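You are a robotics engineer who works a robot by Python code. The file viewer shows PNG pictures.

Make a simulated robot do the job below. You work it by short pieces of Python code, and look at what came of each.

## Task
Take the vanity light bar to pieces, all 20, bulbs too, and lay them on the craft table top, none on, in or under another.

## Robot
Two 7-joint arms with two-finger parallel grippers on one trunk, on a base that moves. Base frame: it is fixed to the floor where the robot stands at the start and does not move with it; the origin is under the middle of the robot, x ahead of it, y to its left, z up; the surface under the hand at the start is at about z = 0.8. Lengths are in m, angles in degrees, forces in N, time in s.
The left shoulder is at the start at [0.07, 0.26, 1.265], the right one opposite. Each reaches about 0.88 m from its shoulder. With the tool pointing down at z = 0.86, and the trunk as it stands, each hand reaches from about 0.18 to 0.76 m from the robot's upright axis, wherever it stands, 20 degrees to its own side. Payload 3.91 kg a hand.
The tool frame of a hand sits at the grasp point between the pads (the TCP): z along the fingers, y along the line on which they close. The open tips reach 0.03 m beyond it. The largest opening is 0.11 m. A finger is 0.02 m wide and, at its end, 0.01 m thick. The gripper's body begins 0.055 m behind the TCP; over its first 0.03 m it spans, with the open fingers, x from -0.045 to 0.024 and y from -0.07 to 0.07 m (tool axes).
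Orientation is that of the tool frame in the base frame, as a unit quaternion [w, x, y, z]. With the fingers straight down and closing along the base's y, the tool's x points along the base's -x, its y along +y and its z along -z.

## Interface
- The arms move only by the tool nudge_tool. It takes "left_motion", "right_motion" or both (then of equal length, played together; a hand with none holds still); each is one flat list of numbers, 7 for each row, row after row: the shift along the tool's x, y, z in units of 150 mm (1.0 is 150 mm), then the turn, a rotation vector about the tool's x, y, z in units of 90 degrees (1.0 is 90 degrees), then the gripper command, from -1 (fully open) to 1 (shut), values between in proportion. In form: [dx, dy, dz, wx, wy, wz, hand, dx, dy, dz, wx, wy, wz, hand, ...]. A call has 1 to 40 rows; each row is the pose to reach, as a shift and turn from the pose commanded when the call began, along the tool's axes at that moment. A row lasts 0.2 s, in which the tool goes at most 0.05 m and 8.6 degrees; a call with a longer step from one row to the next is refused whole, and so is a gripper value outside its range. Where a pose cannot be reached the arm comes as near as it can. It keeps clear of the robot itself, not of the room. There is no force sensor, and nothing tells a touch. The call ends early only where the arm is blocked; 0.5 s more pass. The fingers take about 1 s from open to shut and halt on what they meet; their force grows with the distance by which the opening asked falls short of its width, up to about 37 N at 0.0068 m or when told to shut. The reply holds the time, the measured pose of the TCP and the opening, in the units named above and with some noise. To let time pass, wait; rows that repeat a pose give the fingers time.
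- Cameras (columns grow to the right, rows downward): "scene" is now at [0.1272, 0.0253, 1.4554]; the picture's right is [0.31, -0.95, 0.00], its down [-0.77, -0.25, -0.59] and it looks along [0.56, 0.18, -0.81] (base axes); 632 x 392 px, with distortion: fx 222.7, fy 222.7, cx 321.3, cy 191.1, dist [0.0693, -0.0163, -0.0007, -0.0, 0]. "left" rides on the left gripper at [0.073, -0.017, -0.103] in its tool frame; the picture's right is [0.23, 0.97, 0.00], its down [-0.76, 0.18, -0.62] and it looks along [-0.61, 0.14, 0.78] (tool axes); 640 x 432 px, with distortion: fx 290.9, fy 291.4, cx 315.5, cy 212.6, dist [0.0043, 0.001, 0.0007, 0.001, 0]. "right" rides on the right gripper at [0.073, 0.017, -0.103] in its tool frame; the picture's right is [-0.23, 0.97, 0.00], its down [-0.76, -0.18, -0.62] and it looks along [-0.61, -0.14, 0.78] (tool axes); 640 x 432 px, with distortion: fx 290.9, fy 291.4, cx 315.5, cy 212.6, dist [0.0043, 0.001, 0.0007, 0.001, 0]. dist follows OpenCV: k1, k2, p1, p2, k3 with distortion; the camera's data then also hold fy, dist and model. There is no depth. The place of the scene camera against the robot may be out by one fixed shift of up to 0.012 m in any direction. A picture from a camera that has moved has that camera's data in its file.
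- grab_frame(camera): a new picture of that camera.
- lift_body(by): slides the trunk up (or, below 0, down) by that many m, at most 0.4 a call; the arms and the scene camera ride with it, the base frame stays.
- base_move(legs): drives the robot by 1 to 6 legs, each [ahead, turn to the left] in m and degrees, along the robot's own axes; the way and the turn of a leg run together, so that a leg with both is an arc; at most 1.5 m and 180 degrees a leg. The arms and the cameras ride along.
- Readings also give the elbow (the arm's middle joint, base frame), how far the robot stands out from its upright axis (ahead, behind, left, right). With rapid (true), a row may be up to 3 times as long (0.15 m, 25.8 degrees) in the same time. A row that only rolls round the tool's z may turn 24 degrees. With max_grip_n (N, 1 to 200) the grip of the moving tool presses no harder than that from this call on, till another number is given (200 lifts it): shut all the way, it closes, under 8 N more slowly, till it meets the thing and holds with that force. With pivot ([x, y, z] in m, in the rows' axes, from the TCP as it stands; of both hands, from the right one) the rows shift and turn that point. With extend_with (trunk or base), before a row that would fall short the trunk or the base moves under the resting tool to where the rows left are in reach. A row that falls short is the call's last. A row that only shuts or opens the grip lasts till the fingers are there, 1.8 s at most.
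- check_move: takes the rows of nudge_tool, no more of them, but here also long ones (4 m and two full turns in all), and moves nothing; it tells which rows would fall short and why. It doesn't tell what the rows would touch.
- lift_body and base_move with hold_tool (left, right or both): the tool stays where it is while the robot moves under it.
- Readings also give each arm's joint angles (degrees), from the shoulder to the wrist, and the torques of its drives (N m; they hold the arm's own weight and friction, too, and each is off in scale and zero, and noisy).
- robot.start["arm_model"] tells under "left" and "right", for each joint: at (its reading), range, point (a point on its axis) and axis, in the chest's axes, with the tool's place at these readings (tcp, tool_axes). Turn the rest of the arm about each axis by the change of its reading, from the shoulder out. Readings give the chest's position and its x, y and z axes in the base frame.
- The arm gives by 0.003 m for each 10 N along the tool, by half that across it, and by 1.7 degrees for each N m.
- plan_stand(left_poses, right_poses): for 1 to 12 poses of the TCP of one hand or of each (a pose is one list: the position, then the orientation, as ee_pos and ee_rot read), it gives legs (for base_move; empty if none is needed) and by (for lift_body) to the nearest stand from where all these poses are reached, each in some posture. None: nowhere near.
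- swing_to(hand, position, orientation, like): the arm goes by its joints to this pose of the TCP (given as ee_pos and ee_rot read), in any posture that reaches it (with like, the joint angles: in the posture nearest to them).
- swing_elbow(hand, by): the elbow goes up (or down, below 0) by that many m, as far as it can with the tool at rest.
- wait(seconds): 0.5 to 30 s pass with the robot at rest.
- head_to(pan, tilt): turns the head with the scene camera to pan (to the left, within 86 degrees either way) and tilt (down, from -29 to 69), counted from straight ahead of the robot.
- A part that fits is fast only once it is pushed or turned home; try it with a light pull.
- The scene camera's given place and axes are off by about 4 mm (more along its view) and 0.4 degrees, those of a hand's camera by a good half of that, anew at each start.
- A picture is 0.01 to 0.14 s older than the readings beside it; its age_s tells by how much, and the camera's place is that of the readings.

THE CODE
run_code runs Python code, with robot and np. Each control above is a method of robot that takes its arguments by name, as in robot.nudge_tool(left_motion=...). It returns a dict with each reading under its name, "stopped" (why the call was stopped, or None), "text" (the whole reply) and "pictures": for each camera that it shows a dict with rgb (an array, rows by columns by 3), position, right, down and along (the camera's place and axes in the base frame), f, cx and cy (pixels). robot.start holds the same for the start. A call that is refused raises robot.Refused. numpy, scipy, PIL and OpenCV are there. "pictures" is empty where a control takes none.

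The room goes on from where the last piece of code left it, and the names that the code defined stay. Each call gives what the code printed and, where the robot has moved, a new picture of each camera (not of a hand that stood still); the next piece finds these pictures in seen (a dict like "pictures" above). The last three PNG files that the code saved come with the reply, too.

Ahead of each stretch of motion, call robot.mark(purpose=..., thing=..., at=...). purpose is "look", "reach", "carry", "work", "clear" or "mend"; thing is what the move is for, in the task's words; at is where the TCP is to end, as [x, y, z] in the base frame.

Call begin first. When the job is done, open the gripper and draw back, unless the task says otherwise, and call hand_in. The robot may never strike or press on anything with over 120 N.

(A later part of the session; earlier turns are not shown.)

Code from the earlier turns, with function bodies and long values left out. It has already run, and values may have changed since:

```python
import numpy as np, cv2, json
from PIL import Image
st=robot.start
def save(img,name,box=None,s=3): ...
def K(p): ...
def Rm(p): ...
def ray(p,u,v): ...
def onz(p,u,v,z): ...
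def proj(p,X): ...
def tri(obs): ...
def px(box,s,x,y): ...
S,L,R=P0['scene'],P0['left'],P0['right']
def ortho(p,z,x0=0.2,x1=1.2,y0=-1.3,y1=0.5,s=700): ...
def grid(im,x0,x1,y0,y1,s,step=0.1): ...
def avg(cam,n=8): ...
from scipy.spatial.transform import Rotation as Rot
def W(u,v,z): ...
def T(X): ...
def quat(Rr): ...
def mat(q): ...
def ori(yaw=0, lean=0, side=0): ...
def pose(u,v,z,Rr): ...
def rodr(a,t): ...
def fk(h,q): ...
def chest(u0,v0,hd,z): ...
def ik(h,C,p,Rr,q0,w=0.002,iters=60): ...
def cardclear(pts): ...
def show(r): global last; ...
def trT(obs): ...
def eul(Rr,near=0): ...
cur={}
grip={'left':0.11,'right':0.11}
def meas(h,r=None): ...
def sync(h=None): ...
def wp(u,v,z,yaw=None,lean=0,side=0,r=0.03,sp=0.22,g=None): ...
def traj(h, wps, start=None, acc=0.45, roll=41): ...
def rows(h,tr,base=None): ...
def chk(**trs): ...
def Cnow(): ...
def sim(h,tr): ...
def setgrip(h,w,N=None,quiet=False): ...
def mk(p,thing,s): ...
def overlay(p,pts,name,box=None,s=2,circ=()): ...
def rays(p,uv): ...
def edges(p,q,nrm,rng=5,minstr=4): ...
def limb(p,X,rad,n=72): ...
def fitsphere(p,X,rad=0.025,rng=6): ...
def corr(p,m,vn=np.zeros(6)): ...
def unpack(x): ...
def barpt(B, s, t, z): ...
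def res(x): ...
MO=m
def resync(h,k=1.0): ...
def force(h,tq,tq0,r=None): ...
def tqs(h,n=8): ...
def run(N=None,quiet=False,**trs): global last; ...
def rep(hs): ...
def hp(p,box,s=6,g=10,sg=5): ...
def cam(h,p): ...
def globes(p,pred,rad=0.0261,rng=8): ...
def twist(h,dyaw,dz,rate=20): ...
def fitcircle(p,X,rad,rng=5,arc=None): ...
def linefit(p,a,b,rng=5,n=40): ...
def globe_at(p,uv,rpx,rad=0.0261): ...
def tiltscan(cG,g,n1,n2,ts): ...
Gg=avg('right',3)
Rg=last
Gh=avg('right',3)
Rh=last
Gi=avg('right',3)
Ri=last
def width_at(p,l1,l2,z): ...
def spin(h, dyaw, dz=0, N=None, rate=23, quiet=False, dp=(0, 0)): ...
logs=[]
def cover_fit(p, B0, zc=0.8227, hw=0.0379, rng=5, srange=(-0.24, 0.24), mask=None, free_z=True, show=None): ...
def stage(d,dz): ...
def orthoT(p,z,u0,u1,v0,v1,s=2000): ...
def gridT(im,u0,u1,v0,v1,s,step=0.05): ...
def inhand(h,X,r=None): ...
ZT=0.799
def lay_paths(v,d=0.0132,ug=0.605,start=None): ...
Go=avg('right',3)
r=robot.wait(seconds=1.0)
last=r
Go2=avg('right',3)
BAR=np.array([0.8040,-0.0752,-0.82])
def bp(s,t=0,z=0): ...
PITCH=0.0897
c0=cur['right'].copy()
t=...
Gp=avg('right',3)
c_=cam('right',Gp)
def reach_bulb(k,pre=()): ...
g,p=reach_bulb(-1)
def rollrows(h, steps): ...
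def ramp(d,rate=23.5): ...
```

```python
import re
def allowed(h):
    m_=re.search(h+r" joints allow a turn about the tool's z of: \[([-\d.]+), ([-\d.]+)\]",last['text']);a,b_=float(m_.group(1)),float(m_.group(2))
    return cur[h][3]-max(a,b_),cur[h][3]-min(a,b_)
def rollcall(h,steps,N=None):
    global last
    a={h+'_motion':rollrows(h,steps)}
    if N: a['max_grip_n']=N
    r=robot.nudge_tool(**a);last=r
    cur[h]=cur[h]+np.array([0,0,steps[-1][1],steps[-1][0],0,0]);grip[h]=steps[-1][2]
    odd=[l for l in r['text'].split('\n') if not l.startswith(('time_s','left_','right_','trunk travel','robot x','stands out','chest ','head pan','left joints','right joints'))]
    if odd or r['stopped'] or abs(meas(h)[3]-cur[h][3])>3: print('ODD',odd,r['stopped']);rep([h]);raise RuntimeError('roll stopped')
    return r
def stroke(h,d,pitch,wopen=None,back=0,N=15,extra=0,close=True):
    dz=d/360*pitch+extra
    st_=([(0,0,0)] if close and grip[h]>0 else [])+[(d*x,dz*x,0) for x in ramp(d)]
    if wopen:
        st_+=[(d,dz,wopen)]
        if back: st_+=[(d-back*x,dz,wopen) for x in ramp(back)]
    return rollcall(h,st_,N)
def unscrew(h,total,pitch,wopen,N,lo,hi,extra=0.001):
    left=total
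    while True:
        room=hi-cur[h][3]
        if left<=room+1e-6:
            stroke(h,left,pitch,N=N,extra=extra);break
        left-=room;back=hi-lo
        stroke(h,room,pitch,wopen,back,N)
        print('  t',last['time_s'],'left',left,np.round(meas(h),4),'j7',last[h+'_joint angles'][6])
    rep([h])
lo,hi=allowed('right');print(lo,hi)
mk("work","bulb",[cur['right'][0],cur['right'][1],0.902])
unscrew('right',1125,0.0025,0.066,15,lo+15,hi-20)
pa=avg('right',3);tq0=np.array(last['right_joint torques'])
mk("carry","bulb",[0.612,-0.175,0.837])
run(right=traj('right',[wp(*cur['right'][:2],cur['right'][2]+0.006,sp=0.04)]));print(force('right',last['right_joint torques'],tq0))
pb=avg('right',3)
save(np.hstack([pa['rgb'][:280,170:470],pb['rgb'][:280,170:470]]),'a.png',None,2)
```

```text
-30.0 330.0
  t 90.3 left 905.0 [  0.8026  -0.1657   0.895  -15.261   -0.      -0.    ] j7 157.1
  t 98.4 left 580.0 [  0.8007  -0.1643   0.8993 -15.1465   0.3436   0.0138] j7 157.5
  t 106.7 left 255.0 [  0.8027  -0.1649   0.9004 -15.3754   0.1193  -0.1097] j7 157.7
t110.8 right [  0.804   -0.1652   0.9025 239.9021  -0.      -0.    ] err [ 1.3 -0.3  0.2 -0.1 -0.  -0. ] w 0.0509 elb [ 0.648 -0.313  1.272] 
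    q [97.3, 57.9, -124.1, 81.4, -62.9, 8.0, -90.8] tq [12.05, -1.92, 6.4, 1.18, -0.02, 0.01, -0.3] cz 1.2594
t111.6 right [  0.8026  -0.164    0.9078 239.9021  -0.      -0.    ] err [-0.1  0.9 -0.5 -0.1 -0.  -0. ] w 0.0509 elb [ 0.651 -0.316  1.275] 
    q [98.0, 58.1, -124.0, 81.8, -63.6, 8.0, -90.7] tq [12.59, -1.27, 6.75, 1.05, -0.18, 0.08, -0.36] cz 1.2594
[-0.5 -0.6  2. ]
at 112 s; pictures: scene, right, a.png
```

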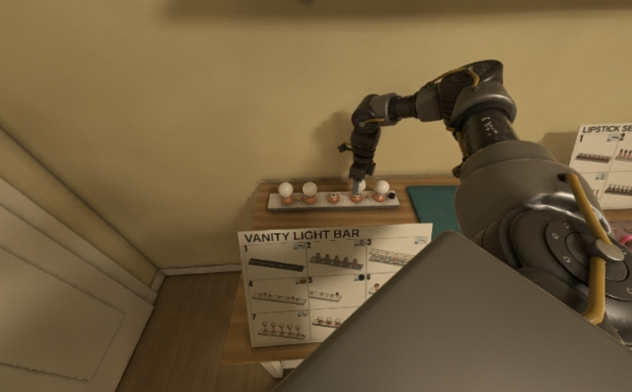

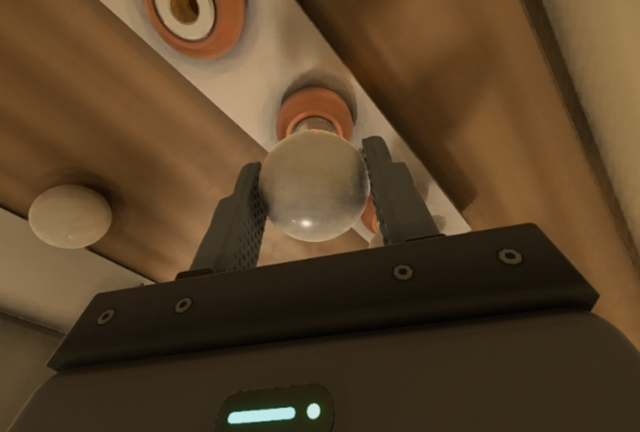

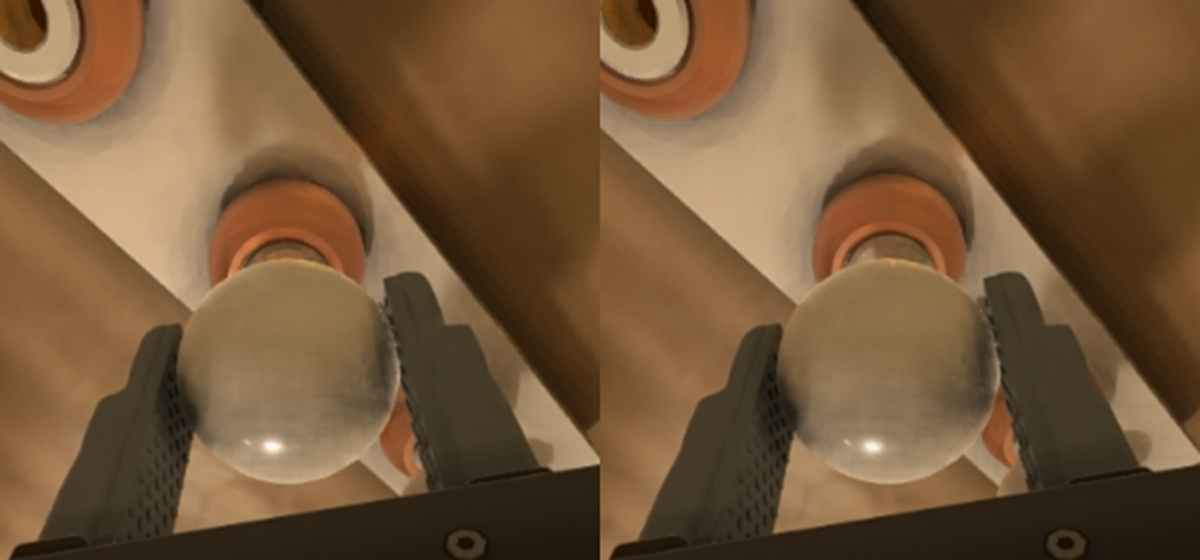

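```python
def lay_bulb(v,ug=0.605):
    g,_=globe_at(cam('right',avg('right',2)),(313,185),56);d=inhand('right',g)[2]+0.0005;print('d',d)
    ln=30;o=np.array([d*np.sin(np.radians(ln)),0,d*np.cos(np.radians(ln))]);s=cur['right']
    def G(du,z,**k): return wp(ug+du+o[0],v,z+o[2],180,ln,**k)
    mk("carry","bulb",G(0,ZT+0.026)['s'])
    t=traj('right',[wp(s[0],s[1],0.945,s[3],0,r=0.022,sp=0.15),wp(0.69,v,0.945,(s[3]+180*3)/4,14,r=0.06),G(-0.031,0.885,r=0.025),G(-0.033,0.857,r=0.005,sp=0.1),
        G(-0.033,0.8485,r=0.005,sp=0.05),G(-0.019,0.8425,r=0.007,sp=0.05),G(-0.0065,0.833,r=0.006,sp=0.04),G(0,ZT+0.0255,sp=0.02)])
    sim('right',t)
    run(right=t,N=7)
    p=avg('right',2);print('held',globe_at(cam('right',p),(313,185),56))
    mk("clear","bulb",[0.65,v,0.91])
    setgrip('right',0.062,quiet=True)
    p=avg('right',2);g,n=globe_at(cam('right',p),(313,185),56);y=inhand('right',g);print('free',g,n,y*1e3);return g,y
g,y=lay_bulb(-0.178)
```

```text
d 0.013420550317729766
right sim: err 0.0002 card 0.123 minelbow 82 q [  83.   61. -121.   96.  -65.   21.  -23.] elbow [ 0.639 -0.335  1.218]
t115.8 right [  0.6119  -0.1773   0.836  179.842   29.9297   0.1896] err [ 0.2  0.7 -0.1 -0.2 -0.1  0.2] w 0.0514 elb [ 0.643 -0.333  1.219] 
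    q [83.2, 61.2, -121.3, 96.2, -64.6, 20.7, -22.8] tq [10.01, 1.72, 5.77, 2.61, -0.26, 0.08, -0.35] cz 1.2582
held (array([ 0.6038, -0.1772,  0.8256]), np.int64(51))
free [ 0.6036 -0.1818  0.8255] 51 [-2.6418  4.4979 13.0416]
at 117 s; pictures: scene, right
```

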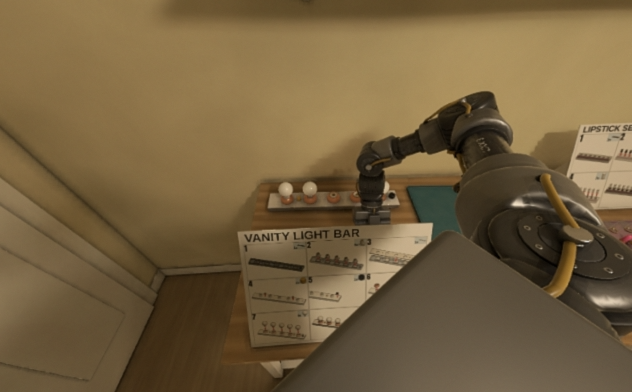

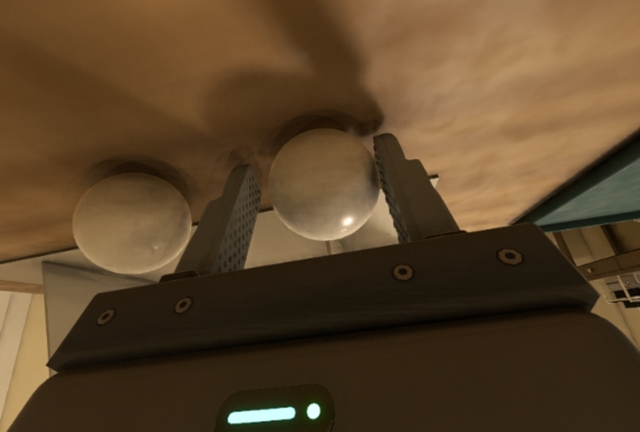

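```python
def leave(g):
    c0=cur['right'].copy();dv=(g[1]-meas('right')[1])*0.9
    return [wp(c0[0]+0.003,c0[1]+dv,c0[2]+0.005,180,30,r=0.003,sp=0.04),wp(c0[0]+0.035,c0[1]+dv,c0[2]+0.075,172,22,r=0.03,sp=0.18,g=0.066)]
def reach_bulb(k,pre=()):
    X=bp(k*PITCH);mk("reach","bulb",[X[0],X[1],0.893])
    t=traj('right',list(pre)+[wp(X[0]-0.05,X[1],0.968,115,4,r=0.04,g=0.066),wp(X[0],X[1],0.962,95,0,r=0.025),wp(X[0],X[1],0.8935,90,0,sp=0.13)])
    sim('right',t);run(right=t)
    p=avg('right',3);c_=cam('right',p);g,n=globe_at(c_,(313,185),56);print('globe',g,n,'in hand',inhand('right',g)*1e3);return g,p
g,p=reach_bulb(-2,leave(g));print(allowed('right'))
globes(cam('right',p),[(0.6036,-0.1818,0.825),(0.6044,-0.0816,0.825)],rng=10)
```

```text
right sim: err 0.0001 card 0.163 minelbow 79 q [  91.   69. -115.   79.  -67.    5.   46.] elbow [ 0.621 -0.378  1.249]
t120.8 right [ 0.8012 -0.2541  0.8947 89.901  -0.2641 -0.2198] err [-0.2  0.4  1.2 -0.1 -0.3 -0.2] w 0.0661 elb [ 0.619 -0.374  1.252] 
    q [87.1, 68.9, -110.2, 78.2, -67.2, 3.2, 45.4] tq [10.11, 1.81, 6.96, 2.18, -0.08, -0.05, -0.36] cz 1.2687
globe [ 0.8025 -0.2555  0.8804] 50 in hand [ 1.2648 -1.2493 14.3608]
(np.float64(-40.0), np.float64(310.0))
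globe [ 0.6057 -0.1842  0.8248] 40
globe [ 0.6059 -0.0844  0.825 ] 32
at 121 s; pictures: scene, right
```

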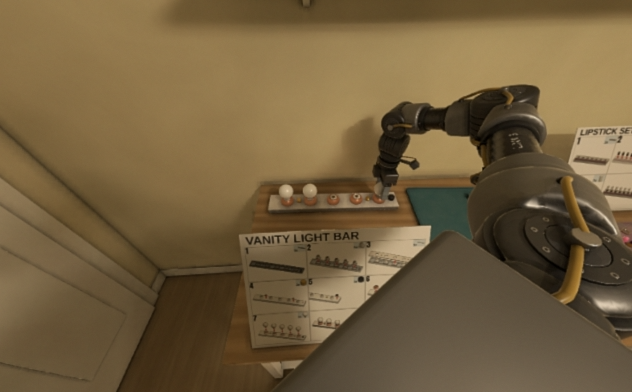

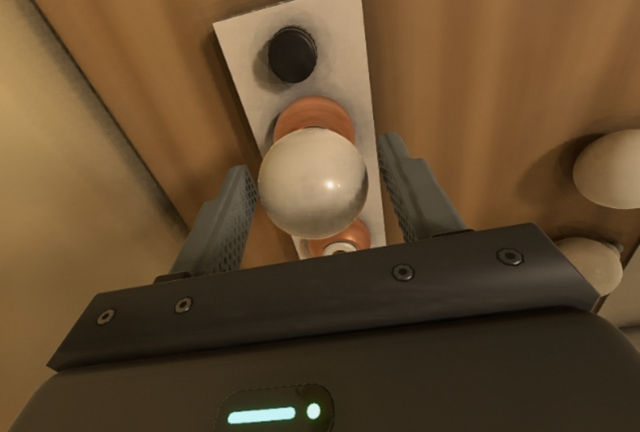

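```python
def free_bulb():
    lo,hi=allowed('right')
    mk("work","bulb",[cur['right'][0],cur['right'][1],0.902])
    unscrew('right',1125,0.0025,0.066,15,lo+12,hi-14)
    pa=avg('right',3);tq0=np.array(last['right_joint torques'])
    mk("carry","bulb",[0.612,cur['right'][1],0.837])
    run(right=traj('right',[wp(*cur['right'][:2],cur['right'][2]+0.006,sp=0.04)]));print(force('right',last['right_joint torques'],tq0))
    pb=avg('right',3)
    save(np.hstack([pa['rgb'][:280,170:470],pb['rgb'][:280,170:470]]),'a.png',None,2)
free_bulb()
```

```text
t 128.1 left 919.0 [  0.8007  -0.2539   0.8955 -28.3926   0.2442  -0.0777] j7 159.1
  t 136.0 left 595.0 [  0.8003  -0.2532   0.8978 -28.1663  -0.1133  -0.0175] j7 158.0
  t 144.1 left 271.0 [  0.8002  -0.2538   0.9    -28.3925   0.1487  -0.2086] j7 159.6
t148.3 right [  0.8019  -0.2545   0.9041 243.1794  -0.1146   0.2292] err [ 0.5  0.1  1.8  0.2 -0.1  0.2] w 0.051 elb [ 0.622 -0.377  1.256] 
    q [93.9, 69.0, -117.2, 80.1, -66.8, 5.1, -106.3] tq [9.93, -1.29, 6.93, 1.59, -0.01, -0.04, -0.27] cz 1.2612
t149.0 right [  0.8004  -0.2545   0.9083 243.0187   0.0223   0.4125] err [-1.   0.1 -0.   0.   0.   0.4] w 0.051 elb [ 0.619 -0.382  1.261] 
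    q [94.7, 69.3, -116.9, 80.6, -67.9, 5.0, -106.0] tq [10.13, -1.46, 7.0, 1.4, -0.15, 0.08, -0.36] cz 1.2612
[-0.6 -0.1  1.1]
at 149 s; pictures: scene, right, a.png
```

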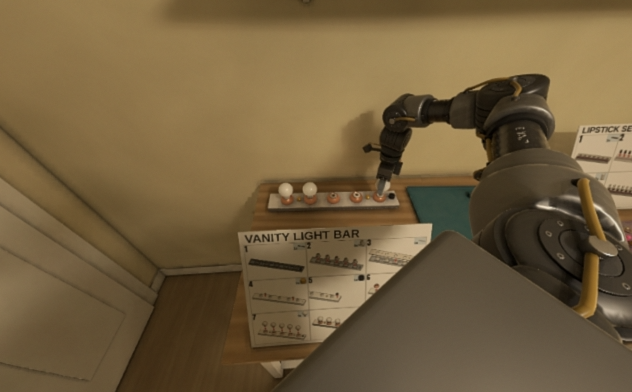

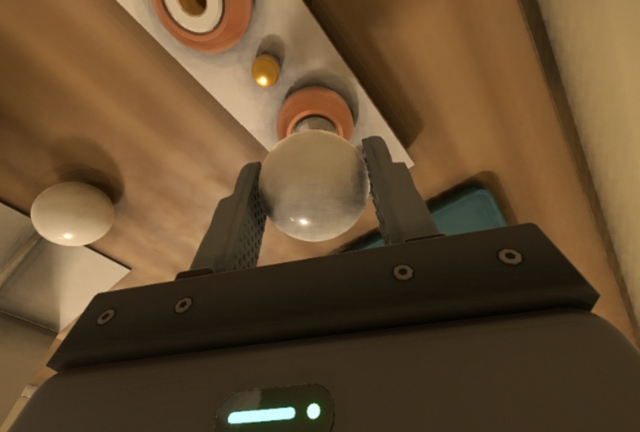

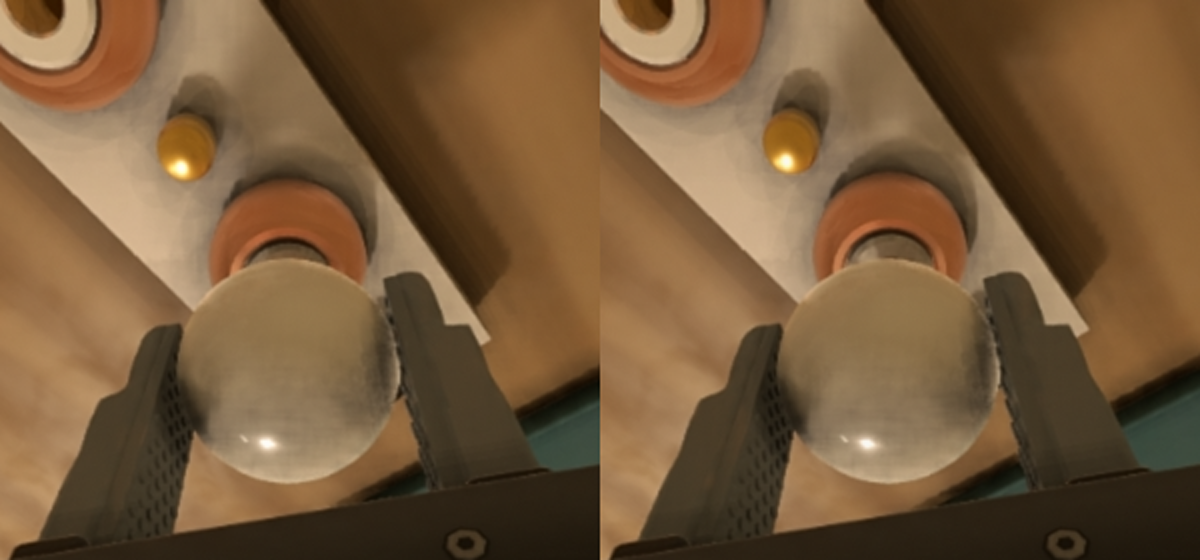

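```python
g,y=lay_bulb(-0.272)
assert abs(g[2]-0.825)<0.003
g,p=reach_bulb(1,leave(g));print(allowed('right'))
```

```text
d 0.013340513861718311
right sim: err 0.0001 card 0.125 minelbow 80 q [  83.   71. -124.   93.  -67.   20.  -36.] elbow [ 0.609 -0.392  1.226]
t153.5 right [  0.6113  -0.27     0.8368 180.1895  29.9322   0.2148] err [-0.4  2.   0.7  0.2 -0.1  0.2] w 0.0512 elb [ 0.612 -0.394  1.227] 
    q [86.0, 71.0, -126.7, 94.3, -66.6, 20.8, -35.6] tq [7.84, 2.39, 5.53, 2.95, -0.63, 0.23, -0.34] cz 1.2568
held (array([ 0.6045, -0.2713,  0.8251]), np.int64(45))
free [ 0.6047 -0.2753  0.8242] 46 [ 0.2882  5.6904 14.5114]
right sim: err 0.0001 card 0.165 minelbow 64 q [  89.   35. -112.   65.  -69.    9.   66.] elbow [ 0.668 -0.162  1.238]
t158.7 right [ 0.8045  0.0156  0.895  90.3123 -0.1613  0.0154] err [-0.8  1.1  1.5  0.3 -0.2  0. ] w 0.066 elb [ 0.668 -0.158  1.245] 
    q [90.1, 34.9, -114.0, 65.8, -68.1, 9.5, 67.5] tq [16.76, 0.84, 6.43, 1.36, -0.06, -0.11, -0.31] cz 1.2548
globe [0.8067 0.0156 0.88  ] 61 in hand [-0.0122 -2.2282 14.9846]
(np.float64(-20.0), np.float64(340.0))
at 159 s; pictures: scene, right
```

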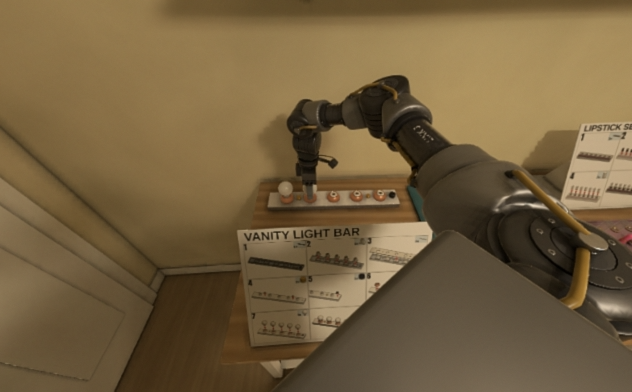

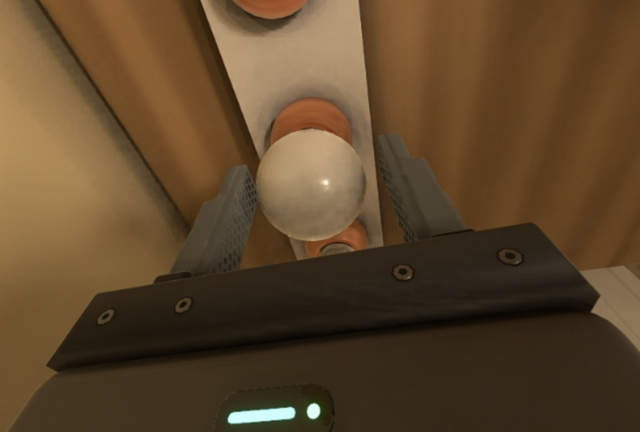

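```python
prs=logs+[(Gg,Rg),(Gh,Rh),(Gi,Ri),(p,last),(R,st)]
offs=np.array([mat(r['right_ee_rot']).T@(q['position']-np.array(r['right_ee_pos'])) for q,r in prs]);print(offs.mean(0),offs.std(0))
Rs_=Rot.from_matrix(np.array([mat(r['right_ee_rot']).T@Rm(q).T for q,r in prs]));RTC=Rs_.mean();print(np.degrees((Rs_*RTC.inv()).as_rotvec()).std(0))
OTC={'right':offs.mean(0)};RC={'right':RTC.as_matrix()}
def toolpose(h,p):
    Rr=Rm(p).T@RC[h].T;return p['position']-Rr@OTC[h],Rr
def inh(h,p,X):
    t_,Rr=toolpose(h,p);return Rr.T@(W(*X)-t_)
ys=np.array([inh('right',q,globe_at(cam('right',q),(313,185),56)[0]) for q,r in prs[:-2]]);print(ys.mean(0)*1e3,ys.std(0)*1e3)
print('now',inh('right',p,g)*1e3)
```

```text
[ 0.0731  0.0168 -0.1024] [0.0005 0.0008 0.0008]
[0.0982 0.0669 0.0753]
[-0.1151 -1.0311 13.2441] [0.7735 0.027  0.8829]
now [-0.5475 -2.3981 14.6996]
at 159 s; pictures: none, as the robot has not moved
```

```python
MO['right']=MO['right']+np.r_[RC['right'].T@np.array([0,1.03,0]),0,0,0]
def centre(h,y,tol=0.0008):
    d=T(ori(*cur[h][3:])@np.array([y[0],y[1],0]))
    if np.linalg.norm(d)>tol: run(quiet=True,**{h:[np.r_[cur[h]+np.r_[d,0,0,0],grip[h]]]})
    return d
y=inh('right',p,globe_at(cam('right',p),(311,185),56)[0]);print(y*1e3,centre('right',y))
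free_bulb()
```

```text
[-0.5609 -1.3696 14.7198] [0.0014 0.0006 0.    ]
  t 166.9 left 889.0 [ 0.8055  0.0145  0.8967 -8.1546  0.1145 -0.0024] j7 160.0
  t 175.6 left 555.0 [ 0.8078  0.0162  0.8977 -8.4981  0.1125 -0.1166] j7 160.3
  t 184.3 left 221.0 [ 0.8071  0.0165  0.9028 -8.3836  0.1124 -0.1167] j7 161.2
t188.5 right [  0.8073   0.0163   0.9039 213.1273  -0.1064   0.0426] err [ 0.6  1.3  1.6  0.1 -0.1  0. ] w 0.0507 elb [ 0.67  -0.152  1.268] 
    q [95.3, 33.3, -125.9, 68.4, -60.4, 15.7, -50.4] tq [17.13, 0.1, 6.12, 0.28, -0.08, -0.19, -0.3] cz 1.2569
t189.1 right [  0.8071   0.0154   0.9085 212.9784  -0.1064   0.0425] err [ 0.4  0.4  0.2 -0.  -0.1  0. ] w 0.0507 elb [ 0.671 -0.156  1.275] 
    q [96.1, 33.4, -125.7, 68.8, -61.0, 15.8, -50.2] tq [16.62, -0.76, 5.86, 0.07, -0.17, 0.06, -0.36] cz 1.2568
[-0.9  0.1 -0.3]
at 189 s; pictures: scene, right, a.png
```

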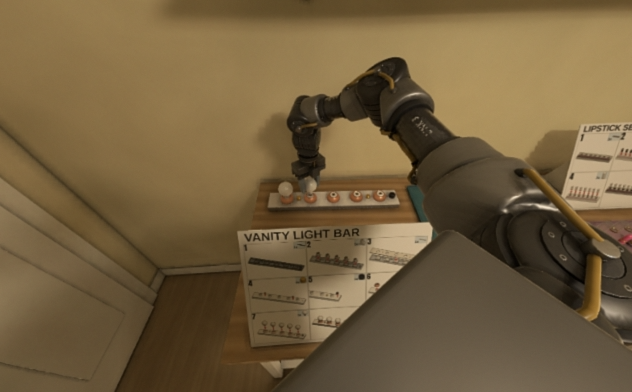

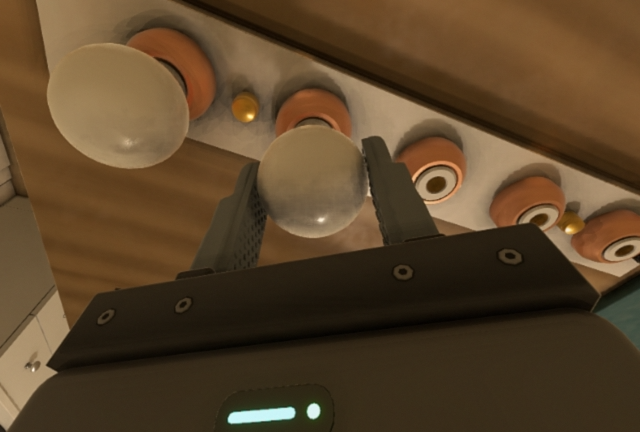

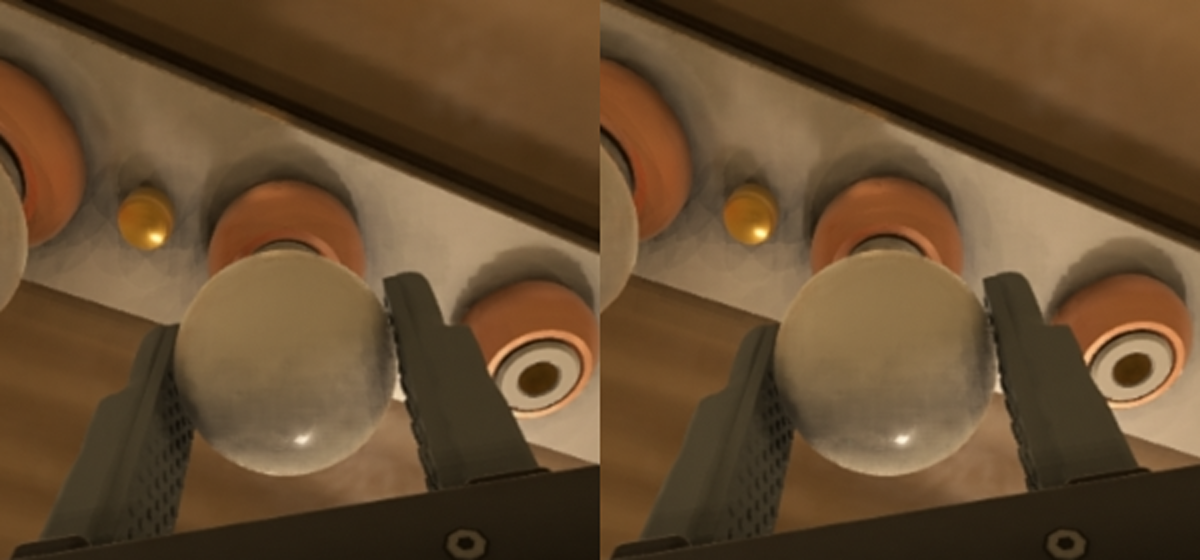

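```python
def lay_bulb(v,ug=0.605):
    p=avg('right',2);g,_=globe_at(cam('right',p),(313,183),56);y=inh('right',p,g);print('in hand',y*1e3)
    ln=30;o=-T(ori(180,ln)@np.array([y[0],0,y[2]+0.0004]));s=cur['right']
    def G(du,z,**k): return wp(ug+du+o[0],v,z+o[2],180,ln,**k)
    mk("carry","bulb",G(0,ZT+0.026)['s'])
    t=traj('right',[wp(s[0],s[1],0.945,s[3],0,r=0.022,sp=0.15),wp(0.69,v,0.945,(s[3]+180*3)/4,14,r=0.06),G(-0.031,0.885,r=0.025),G(-0.033,0.857,r=0.005,sp=0.1),
        G(-0.033,0.8485,r=0.005,sp=0.05),G(-0.019,0.8425,r=0.007,sp=0.05),G(-0.0065,0.833,r=0.006,sp=0.04),G(0,ZT+0.0255,sp=0.02)])
    sim('right',t)
    run(right=t,N=7)
    p=avg('right',2);print('held',globe_at(cam('right',p),(313,183),56))
    mk("clear","bulb",[0.65,v,0.91])
    setgrip('right',0.062,quiet=True)
    p=avg('right',2);g,n=globe_at(cam('right',p),(318,183),56);y=inh('right',p,g);print('free',g,n,y*1e3);return g,y
g,y=lay_bulb(0.018)
assert abs(g[2]-0.825)<0.003
BAR[0]+=0.0008;BAR[1]-=0.0005
g,p=reach_bulb(2,leave(g));print(allowed('right'));print(inh('right',p,g)*1e3)
```

```text
in hand [ 1.4842 -0.0423 14.3358]
right sim: err 0.0002 card 0.122 minelbow 69 q [  81.   37. -114.   84.  -64.   26.   -8.] elbow [ 0.666 -0.175  1.196]
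t193.7 right [  0.6109   0.0189   0.8368 179.9662  29.8169   0.1673] err [-0.2  0.9 -1.2 -0.  -0.2  0.2] w 0.0509 elb [ 0.665 -0.174  1.198] 
    q [81.1, 36.2, -114.1, 83.8, -64.2, 25.4, -7.9] tq [13.98, 2.2, 6.22, 2.93, -0.26, 0.33, -0.35] cz 1.2604
held (array([0.6057, 0.0192, 0.8253]), np.int64(53))
free [0.6058 0.0191 0.8253] 55 [ 1.5953  0.0772 13.8952]
right sim: err 0.0001 card 0.162 minelbow 42 q [  86.   19. -110.   43.  -72.   12.   61.] elbow [ 0.646 -0.06   1.222]
t198.7 right [ 0.8063  0.104   0.893  90.1505 -0.1916 -0.3076] err [-1.1  0.3 -0.5  0.2 -0.2 -0.3] w 0.0661 elb [ 0.646 -0.06   1.229] 
    q [87.9, 19.2, -116.3, 46.4, -68.4, 16.4, 65.6] tq [18.3, 1.03, 5.17, 0.27, -0.07, 0.02, -0.35] cz 1.2589
globe [0.8079 0.1048 0.8795] 59 in hand [-0.8738 -1.5135 13.4637]
(np.float64(-30.0), np.float64(350.0))
[-1.1424 -1.1428 14.284 ]
at 199 s; pictures: scene, right
```

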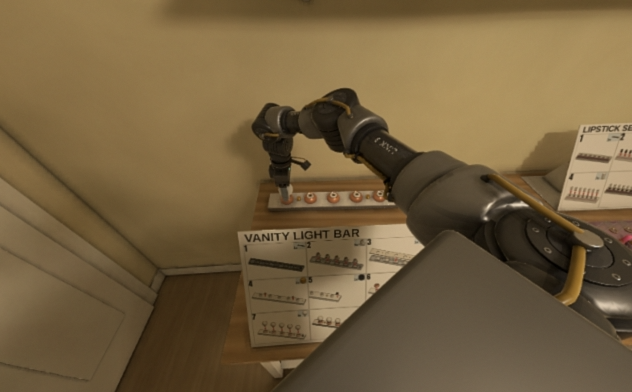

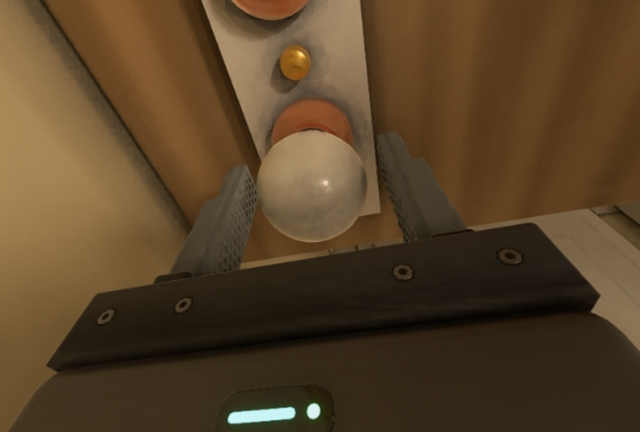

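```python
centre('right',inh('right',p,g))
def free_bulb():
    y0=cur['right'][3]+last['right_joint angles'][6]
    mk("work","bulb",[cur['right'][0],cur['right'][1],0.902])
    unscrew('right',1125,0.0025,0.066,15,y0-160,y0+162)
    pa=avg('right',3);tq0=np.array(last['right_joint torques'])
    mk("carry","bulb",[0.612,cur['right'][1],0.837])
    run(right=traj('right',[wp(*cur['right'][:2],cur['right'][2]+0.006,sp=0.04)]));print(force('right',last['right_joint torques'],tq0))
    pb=avg('right',3)
    save(np.hstack([pa['rgb'][:280,170:470],pb['rgb'][:280,170:470]]),'a.png',None,2)
free_bulb()
```

```text
t 206.6 left 897.8 [ 0.8081  0.1054  0.8944 -5.059   0.2289 -0.011 ] j7 150.8
  t 214.7 left 575.8 [ 0.8086  0.1043  0.8966 -5.173   0.2181 -0.2397] j7 153.0
  t 222.8 left 253.79999999999995 [ 0.807   0.1058  0.8987 -5.1734 -0.0054 -0.1145] j7 153.8
t227.3 right [  0.8071   0.1045   0.9026 248.8891   0.0149  -0.1614] err [-1.4 -0.3  0.3 -0.1  0.  -0.2] w 0.051 elb [ 0.649 -0.06   1.251] 
    q [93.1, 18.7, -126.9, 51.1, -62.4, 24.3, -86.5] tq [19.2, -0.54, 5.03, -1.26, 0.24, -0.09, -0.31] cz 1.2483
t228.1 right [  0.809    0.1069   0.9093 248.889   -0.0732  -0.0881] err [ 0.5  2.1  1.  -0.1 -0.1 -0.1] w 0.051 elb [ 0.648 -0.06   1.252] 
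    q [93.7, 18.8, -126.7, 51.5, -62.7, 24.3, -86.4] tq [18.18, -0.21, 4.84, -0.93, -0.14, 0.03, -0.34] cz 1.2484
[-1.1 -1.2 -0.7]
at 228 s; pictures: scene, right, a.png
```

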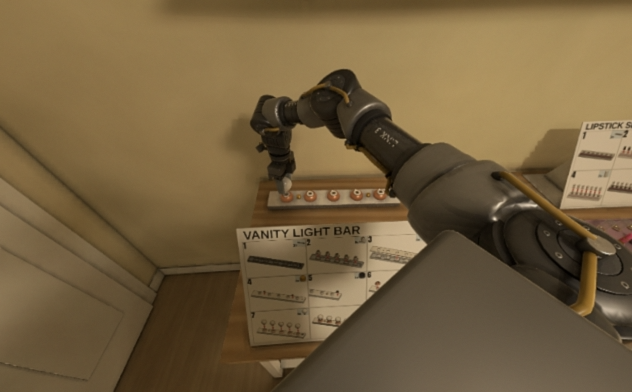

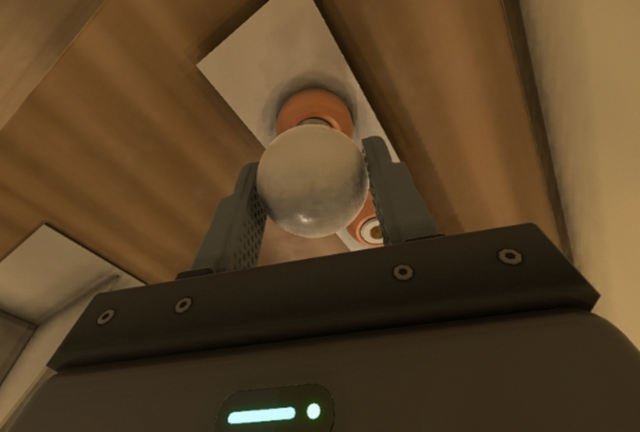

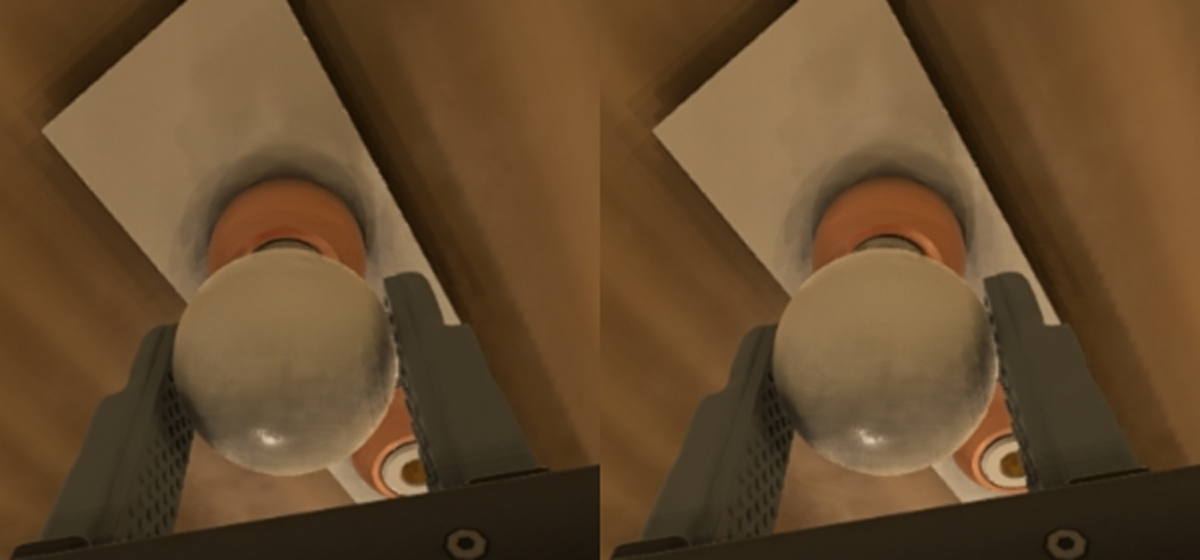

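```python
g,y=lay_bulb(0.114)
assert abs(g[2]-0.825)<0.003
X=bp(-0.004);mk("reach","vanity light bar",[X[0],X[1],0.837])
t=traj('right',leave(g)+[wp(0.74,-0.02,0.935,120,6,r=0.05,g=0.096),wp(X[0],X[1],0.915,92,0,r=0.03),wp(X[0],X[1],0.885,89.2,0,sp=0.12)])
sim('right',t);run(right=t)
Gq=avg('right',4);c_=cam('right',Gq)
print(cover_fit(c_,BAR))
Image.fromarray(gridT(orthoT(c_,0.8227,0.55,0.95,-0.3,0.2,2200),0.55,0.95,-0.3,0.2,2200)).save('a.png')
```

```text
in hand [ 2.0822  0.0767 13.7186]
right sim: err 0.0002 card 0.121 minelbow 52 q [  77.   23. -103.   66.  -75.   26.  -12.] elbow [ 0.645 -0.087  1.163]
t232.6 right [  0.6102   0.1145   0.837  179.9662  29.8169   0.1673] err [-0.   0.5 -0.8 -0.  -0.2  0.2] w 0.051 elb [ 0.646 -0.083  1.188] 
    q [80.4, 21.8, -112.6, 68.0, -66.7, 30.7, -8.1] tq [16.22, 1.38, 5.81, 2.49, -0.21, 0.13, -0.28] cz 1.2581
held (array([0.6066, 0.1139, 0.8242]), np.int64(55))
free [0.6058 0.1102 0.8248] 52 [ 2.035   3.8444 13.8323]
right sim: err 0.0002 card 0.161 minelbow 68 q [  85.   49. -104.   73.  -71.    2.   61.] elbow [ 0.663 -0.252  1.225]
t237.3 right [ 0.8043 -0.0793  0.8857 89.0946  0.0739 -0.0876] err [-0.5  0.3  0.7 -0.1  0.1 -0.1] w 0.096 elb [ 0.664 -0.25   1.234] 
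    q [86.8, 48.6, -108.8, 74.1, -69.0, 3.7, 62.4] tq [14.29, 1.71, 6.81, 2.15, -0.05, -0.12, -0.29] cz 1.2581
(array([ 0.8052, -0.8966,  0.8212]), [np.int64(50), np.int64(55)])
at 237 s; pictures: scene, right, a.png
```

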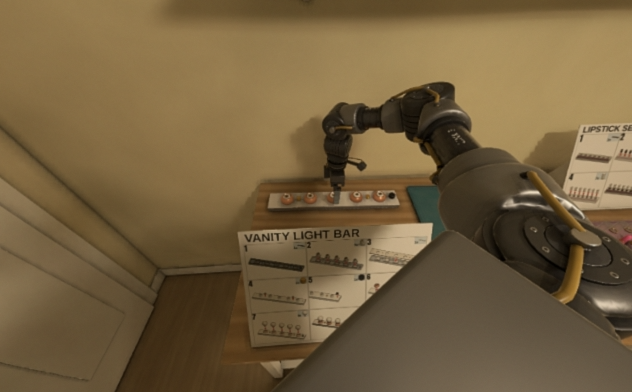

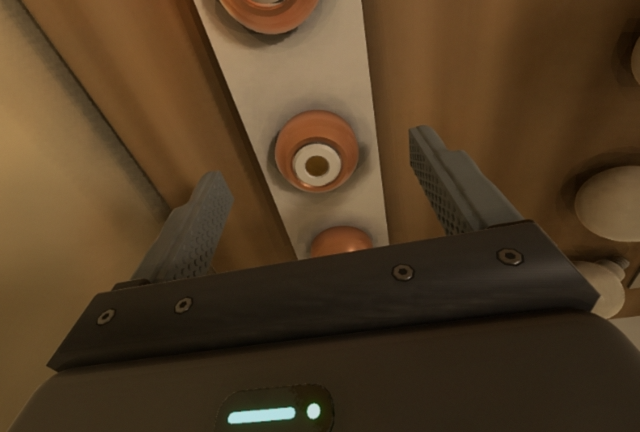

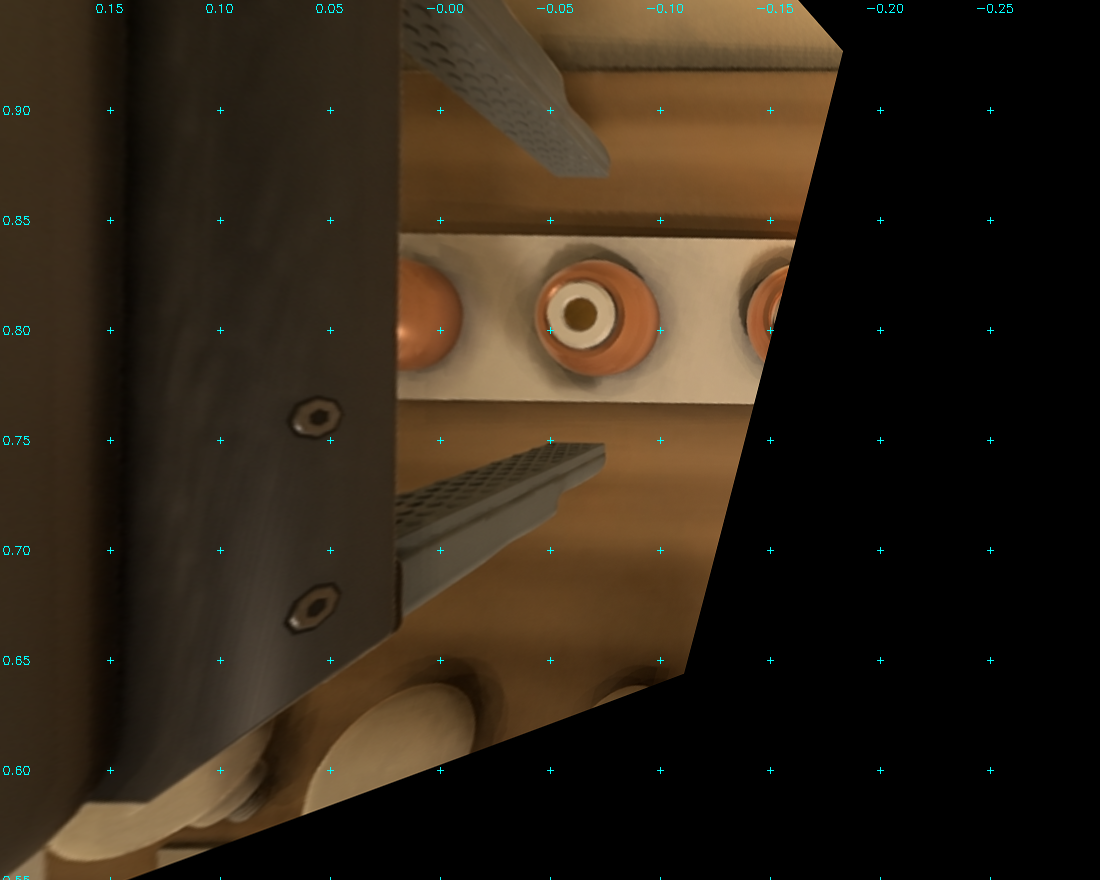

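```python
X=bp(-0.004);X[0]=0.8052
run(right=traj('right',[wp(X[0],X[1],0.8375,89.1,0,sp=0.1)]),quiet=True)
setgrip('right',0,N=25);tq0=np.array(last['right_joint torques'])
pa=avg('right',3);Sa=avg('scene',4)
mk("carry","vanity light bar",[0.70,-0.069,0.8375])
run(right=traj('right',[wp(X[0],X[1],0.850,89.1,0,sp=0.05)]));print(force('right',last['right_joint torques'],tq0))
pb=avg('right',3);Sb=avg('scene',4)
save(np.hstack([pa['rgb'][:280,120:520],pb['rgb'][:280,120:520]]),'a.png',None,1.6)
save(np.vstack([Sa['rgb'][170:225,255:415],Sb['rgb'][170:225,255:415]]),'b.png',None,7)
```

```text
t239.9 right [ 0.8047 -0.0791  0.8374 89.1684 -0.0738  0.0876] err [-0.5  0.6 -0.1  0.1 -0.1  0.1] w 0.0748 elb [ 0.663 -0.236  1.204] 
    q [81.1, 46.4, -109.0, 68.9, -64.0, 3.2, 60.1] tq [14.88, 3.29, 6.55, 1.26, 0.66, -0.91, -0.28] cz 1.2581
t240.9 right [ 0.8071 -0.0798  0.8493 89.0947 -0.2354  0.1012] err [ 1.9 -0.1 -0.7 -0.  -0.2  0.1] w 0.0749 elb [ 0.664 -0.244  1.216] 
    q [82.5, 47.1, -108.4, 70.7, -65.8, 2.7, 60.8] tq [19.18, 2.08, 9.36, 1.33, 0.02, -0.02, -0.34] cz 1.2587
[-4.6  0.2 12.5]
at 241 s; pictures: scene, right, left, a.png, b.png
```

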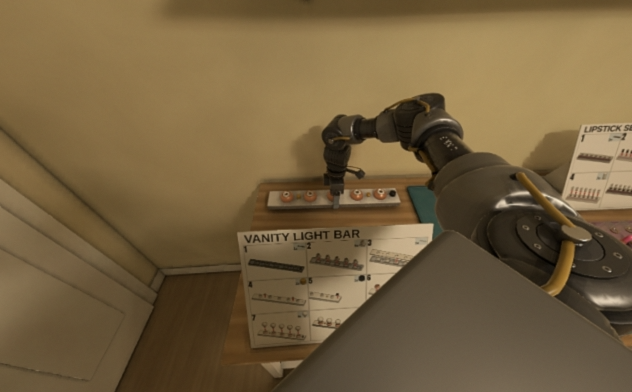

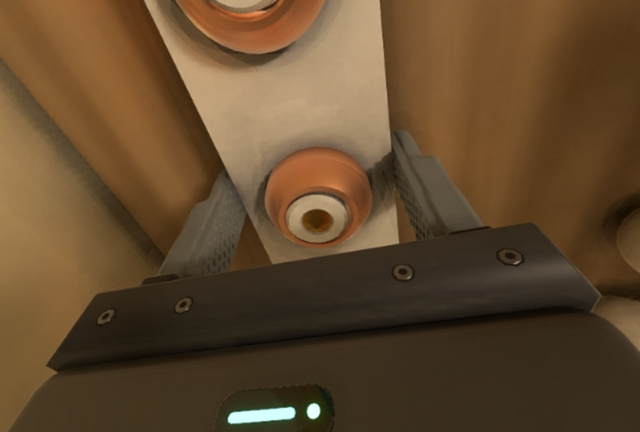

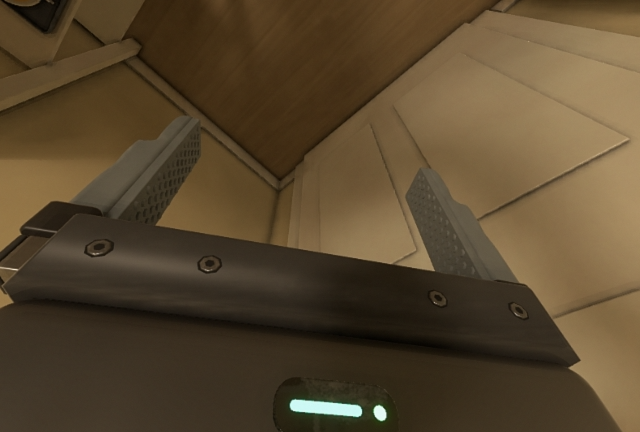

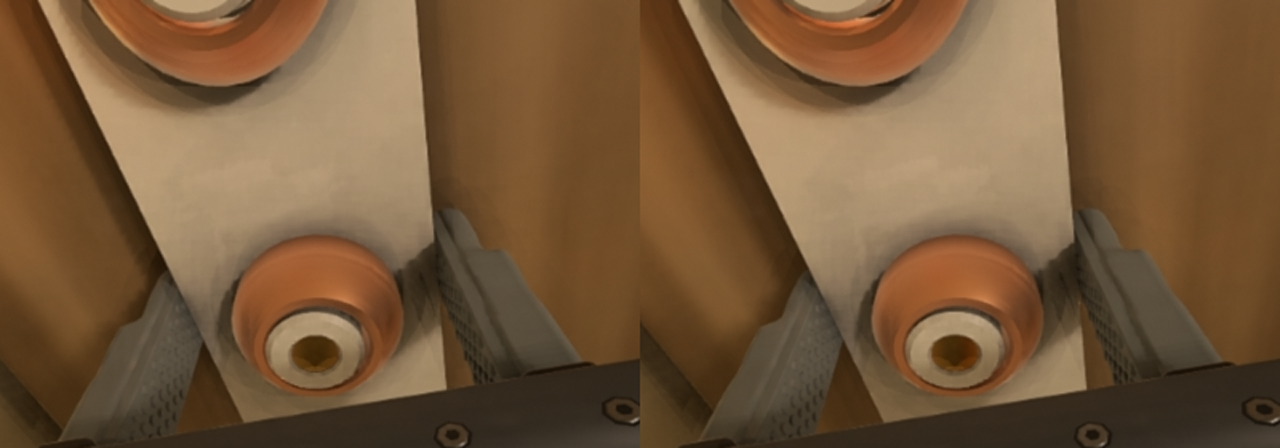

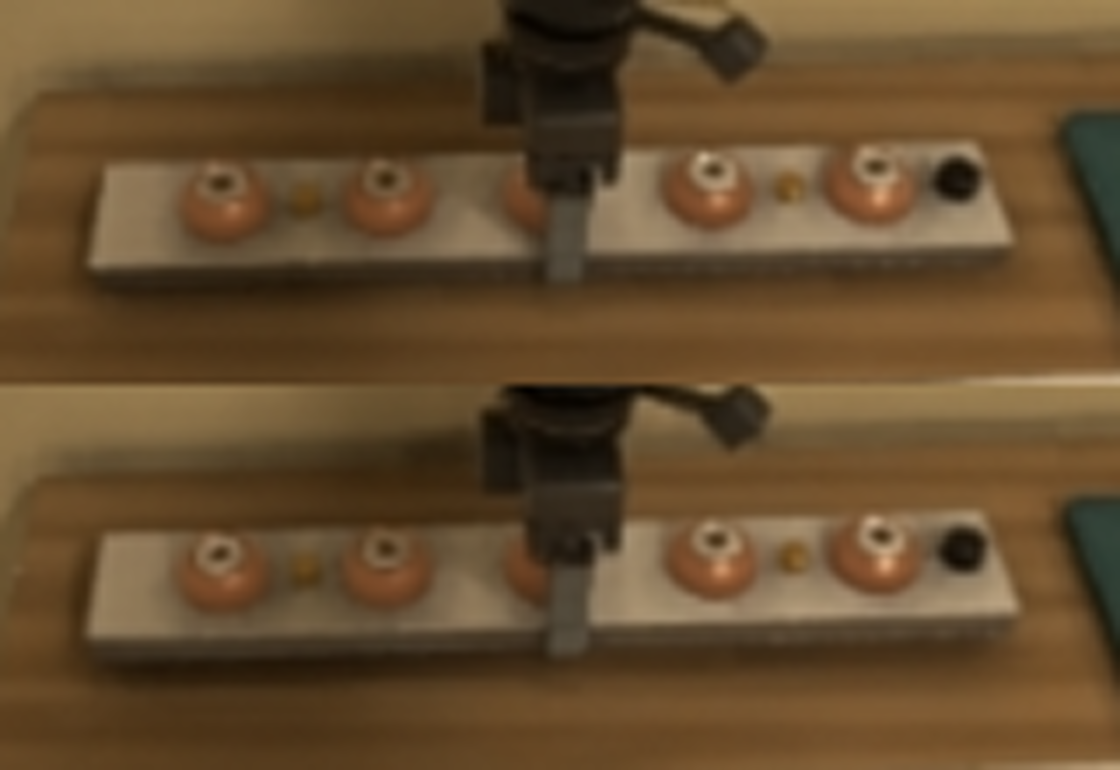

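```python
t=traj('right',[wp(0.6995,-0.070,0.850,89.8,0,sp=0.12,r=0.008),wp(0.6995,-0.070,0.8368,90,0,sp=0.03)])
sim('right',t);run(right=t)
mk("clear","vanity light bar",[0.70,-0.066,0.86])
setgrip('right',0.086)
Gr=avg('right',4);c_=cam('right',Gr)
BAR=np.array([0.70,-0.066,0.0]);print(cover_fit(c_,BAR))
save(Gr['rgb'],'a.png',(220,120,420,260),6)
save(pb['rgb'],'b.png',(150,0,350,70),6)
```

```text
right sim: err 0.0001 card 0.175 minelbow 74 q [  79.   52. -106.   98.  -66.  -10.   79.] elbow [ 0.66  -0.278  1.201]
t242.8 right [ 0.7006 -0.0697  0.8384 89.9896 -0.0881 -0.0732] err [ 1.1  0.3  1.6 -0.  -0.1 -0.1] w 0.0748 elb [ 0.654 -0.277  1.203] 
    q [78.2, 52.3, -105.4, 96.7, -66.1, -10.1, 78.2] tq [15.94, 2.18, 9.44, 4.43, -0.19, 0.62, -0.29] cz 1.2645
t243.8 right [ 0.6996 -0.0694  0.8368 89.9896 -0.0881 -0.0732] err [ 0.1  0.6  0.  -0.  -0.1 -0.1] w 0.0856 elb [ 0.657 -0.275  1.2  ] 
    q [77.9, 52.2, -105.3, 96.6, -65.9, -10.1, 78.2] tq [12.0, 3.56, 6.9, 3.67, -0.15, -0.06, -0.31] cz 1.2624
(array([0.7015, 0.0493, 0.822 ]), [np.int64(26), np.int64(40)])
at 244 s; pictures: scene, right, left, a.png, b.png
```

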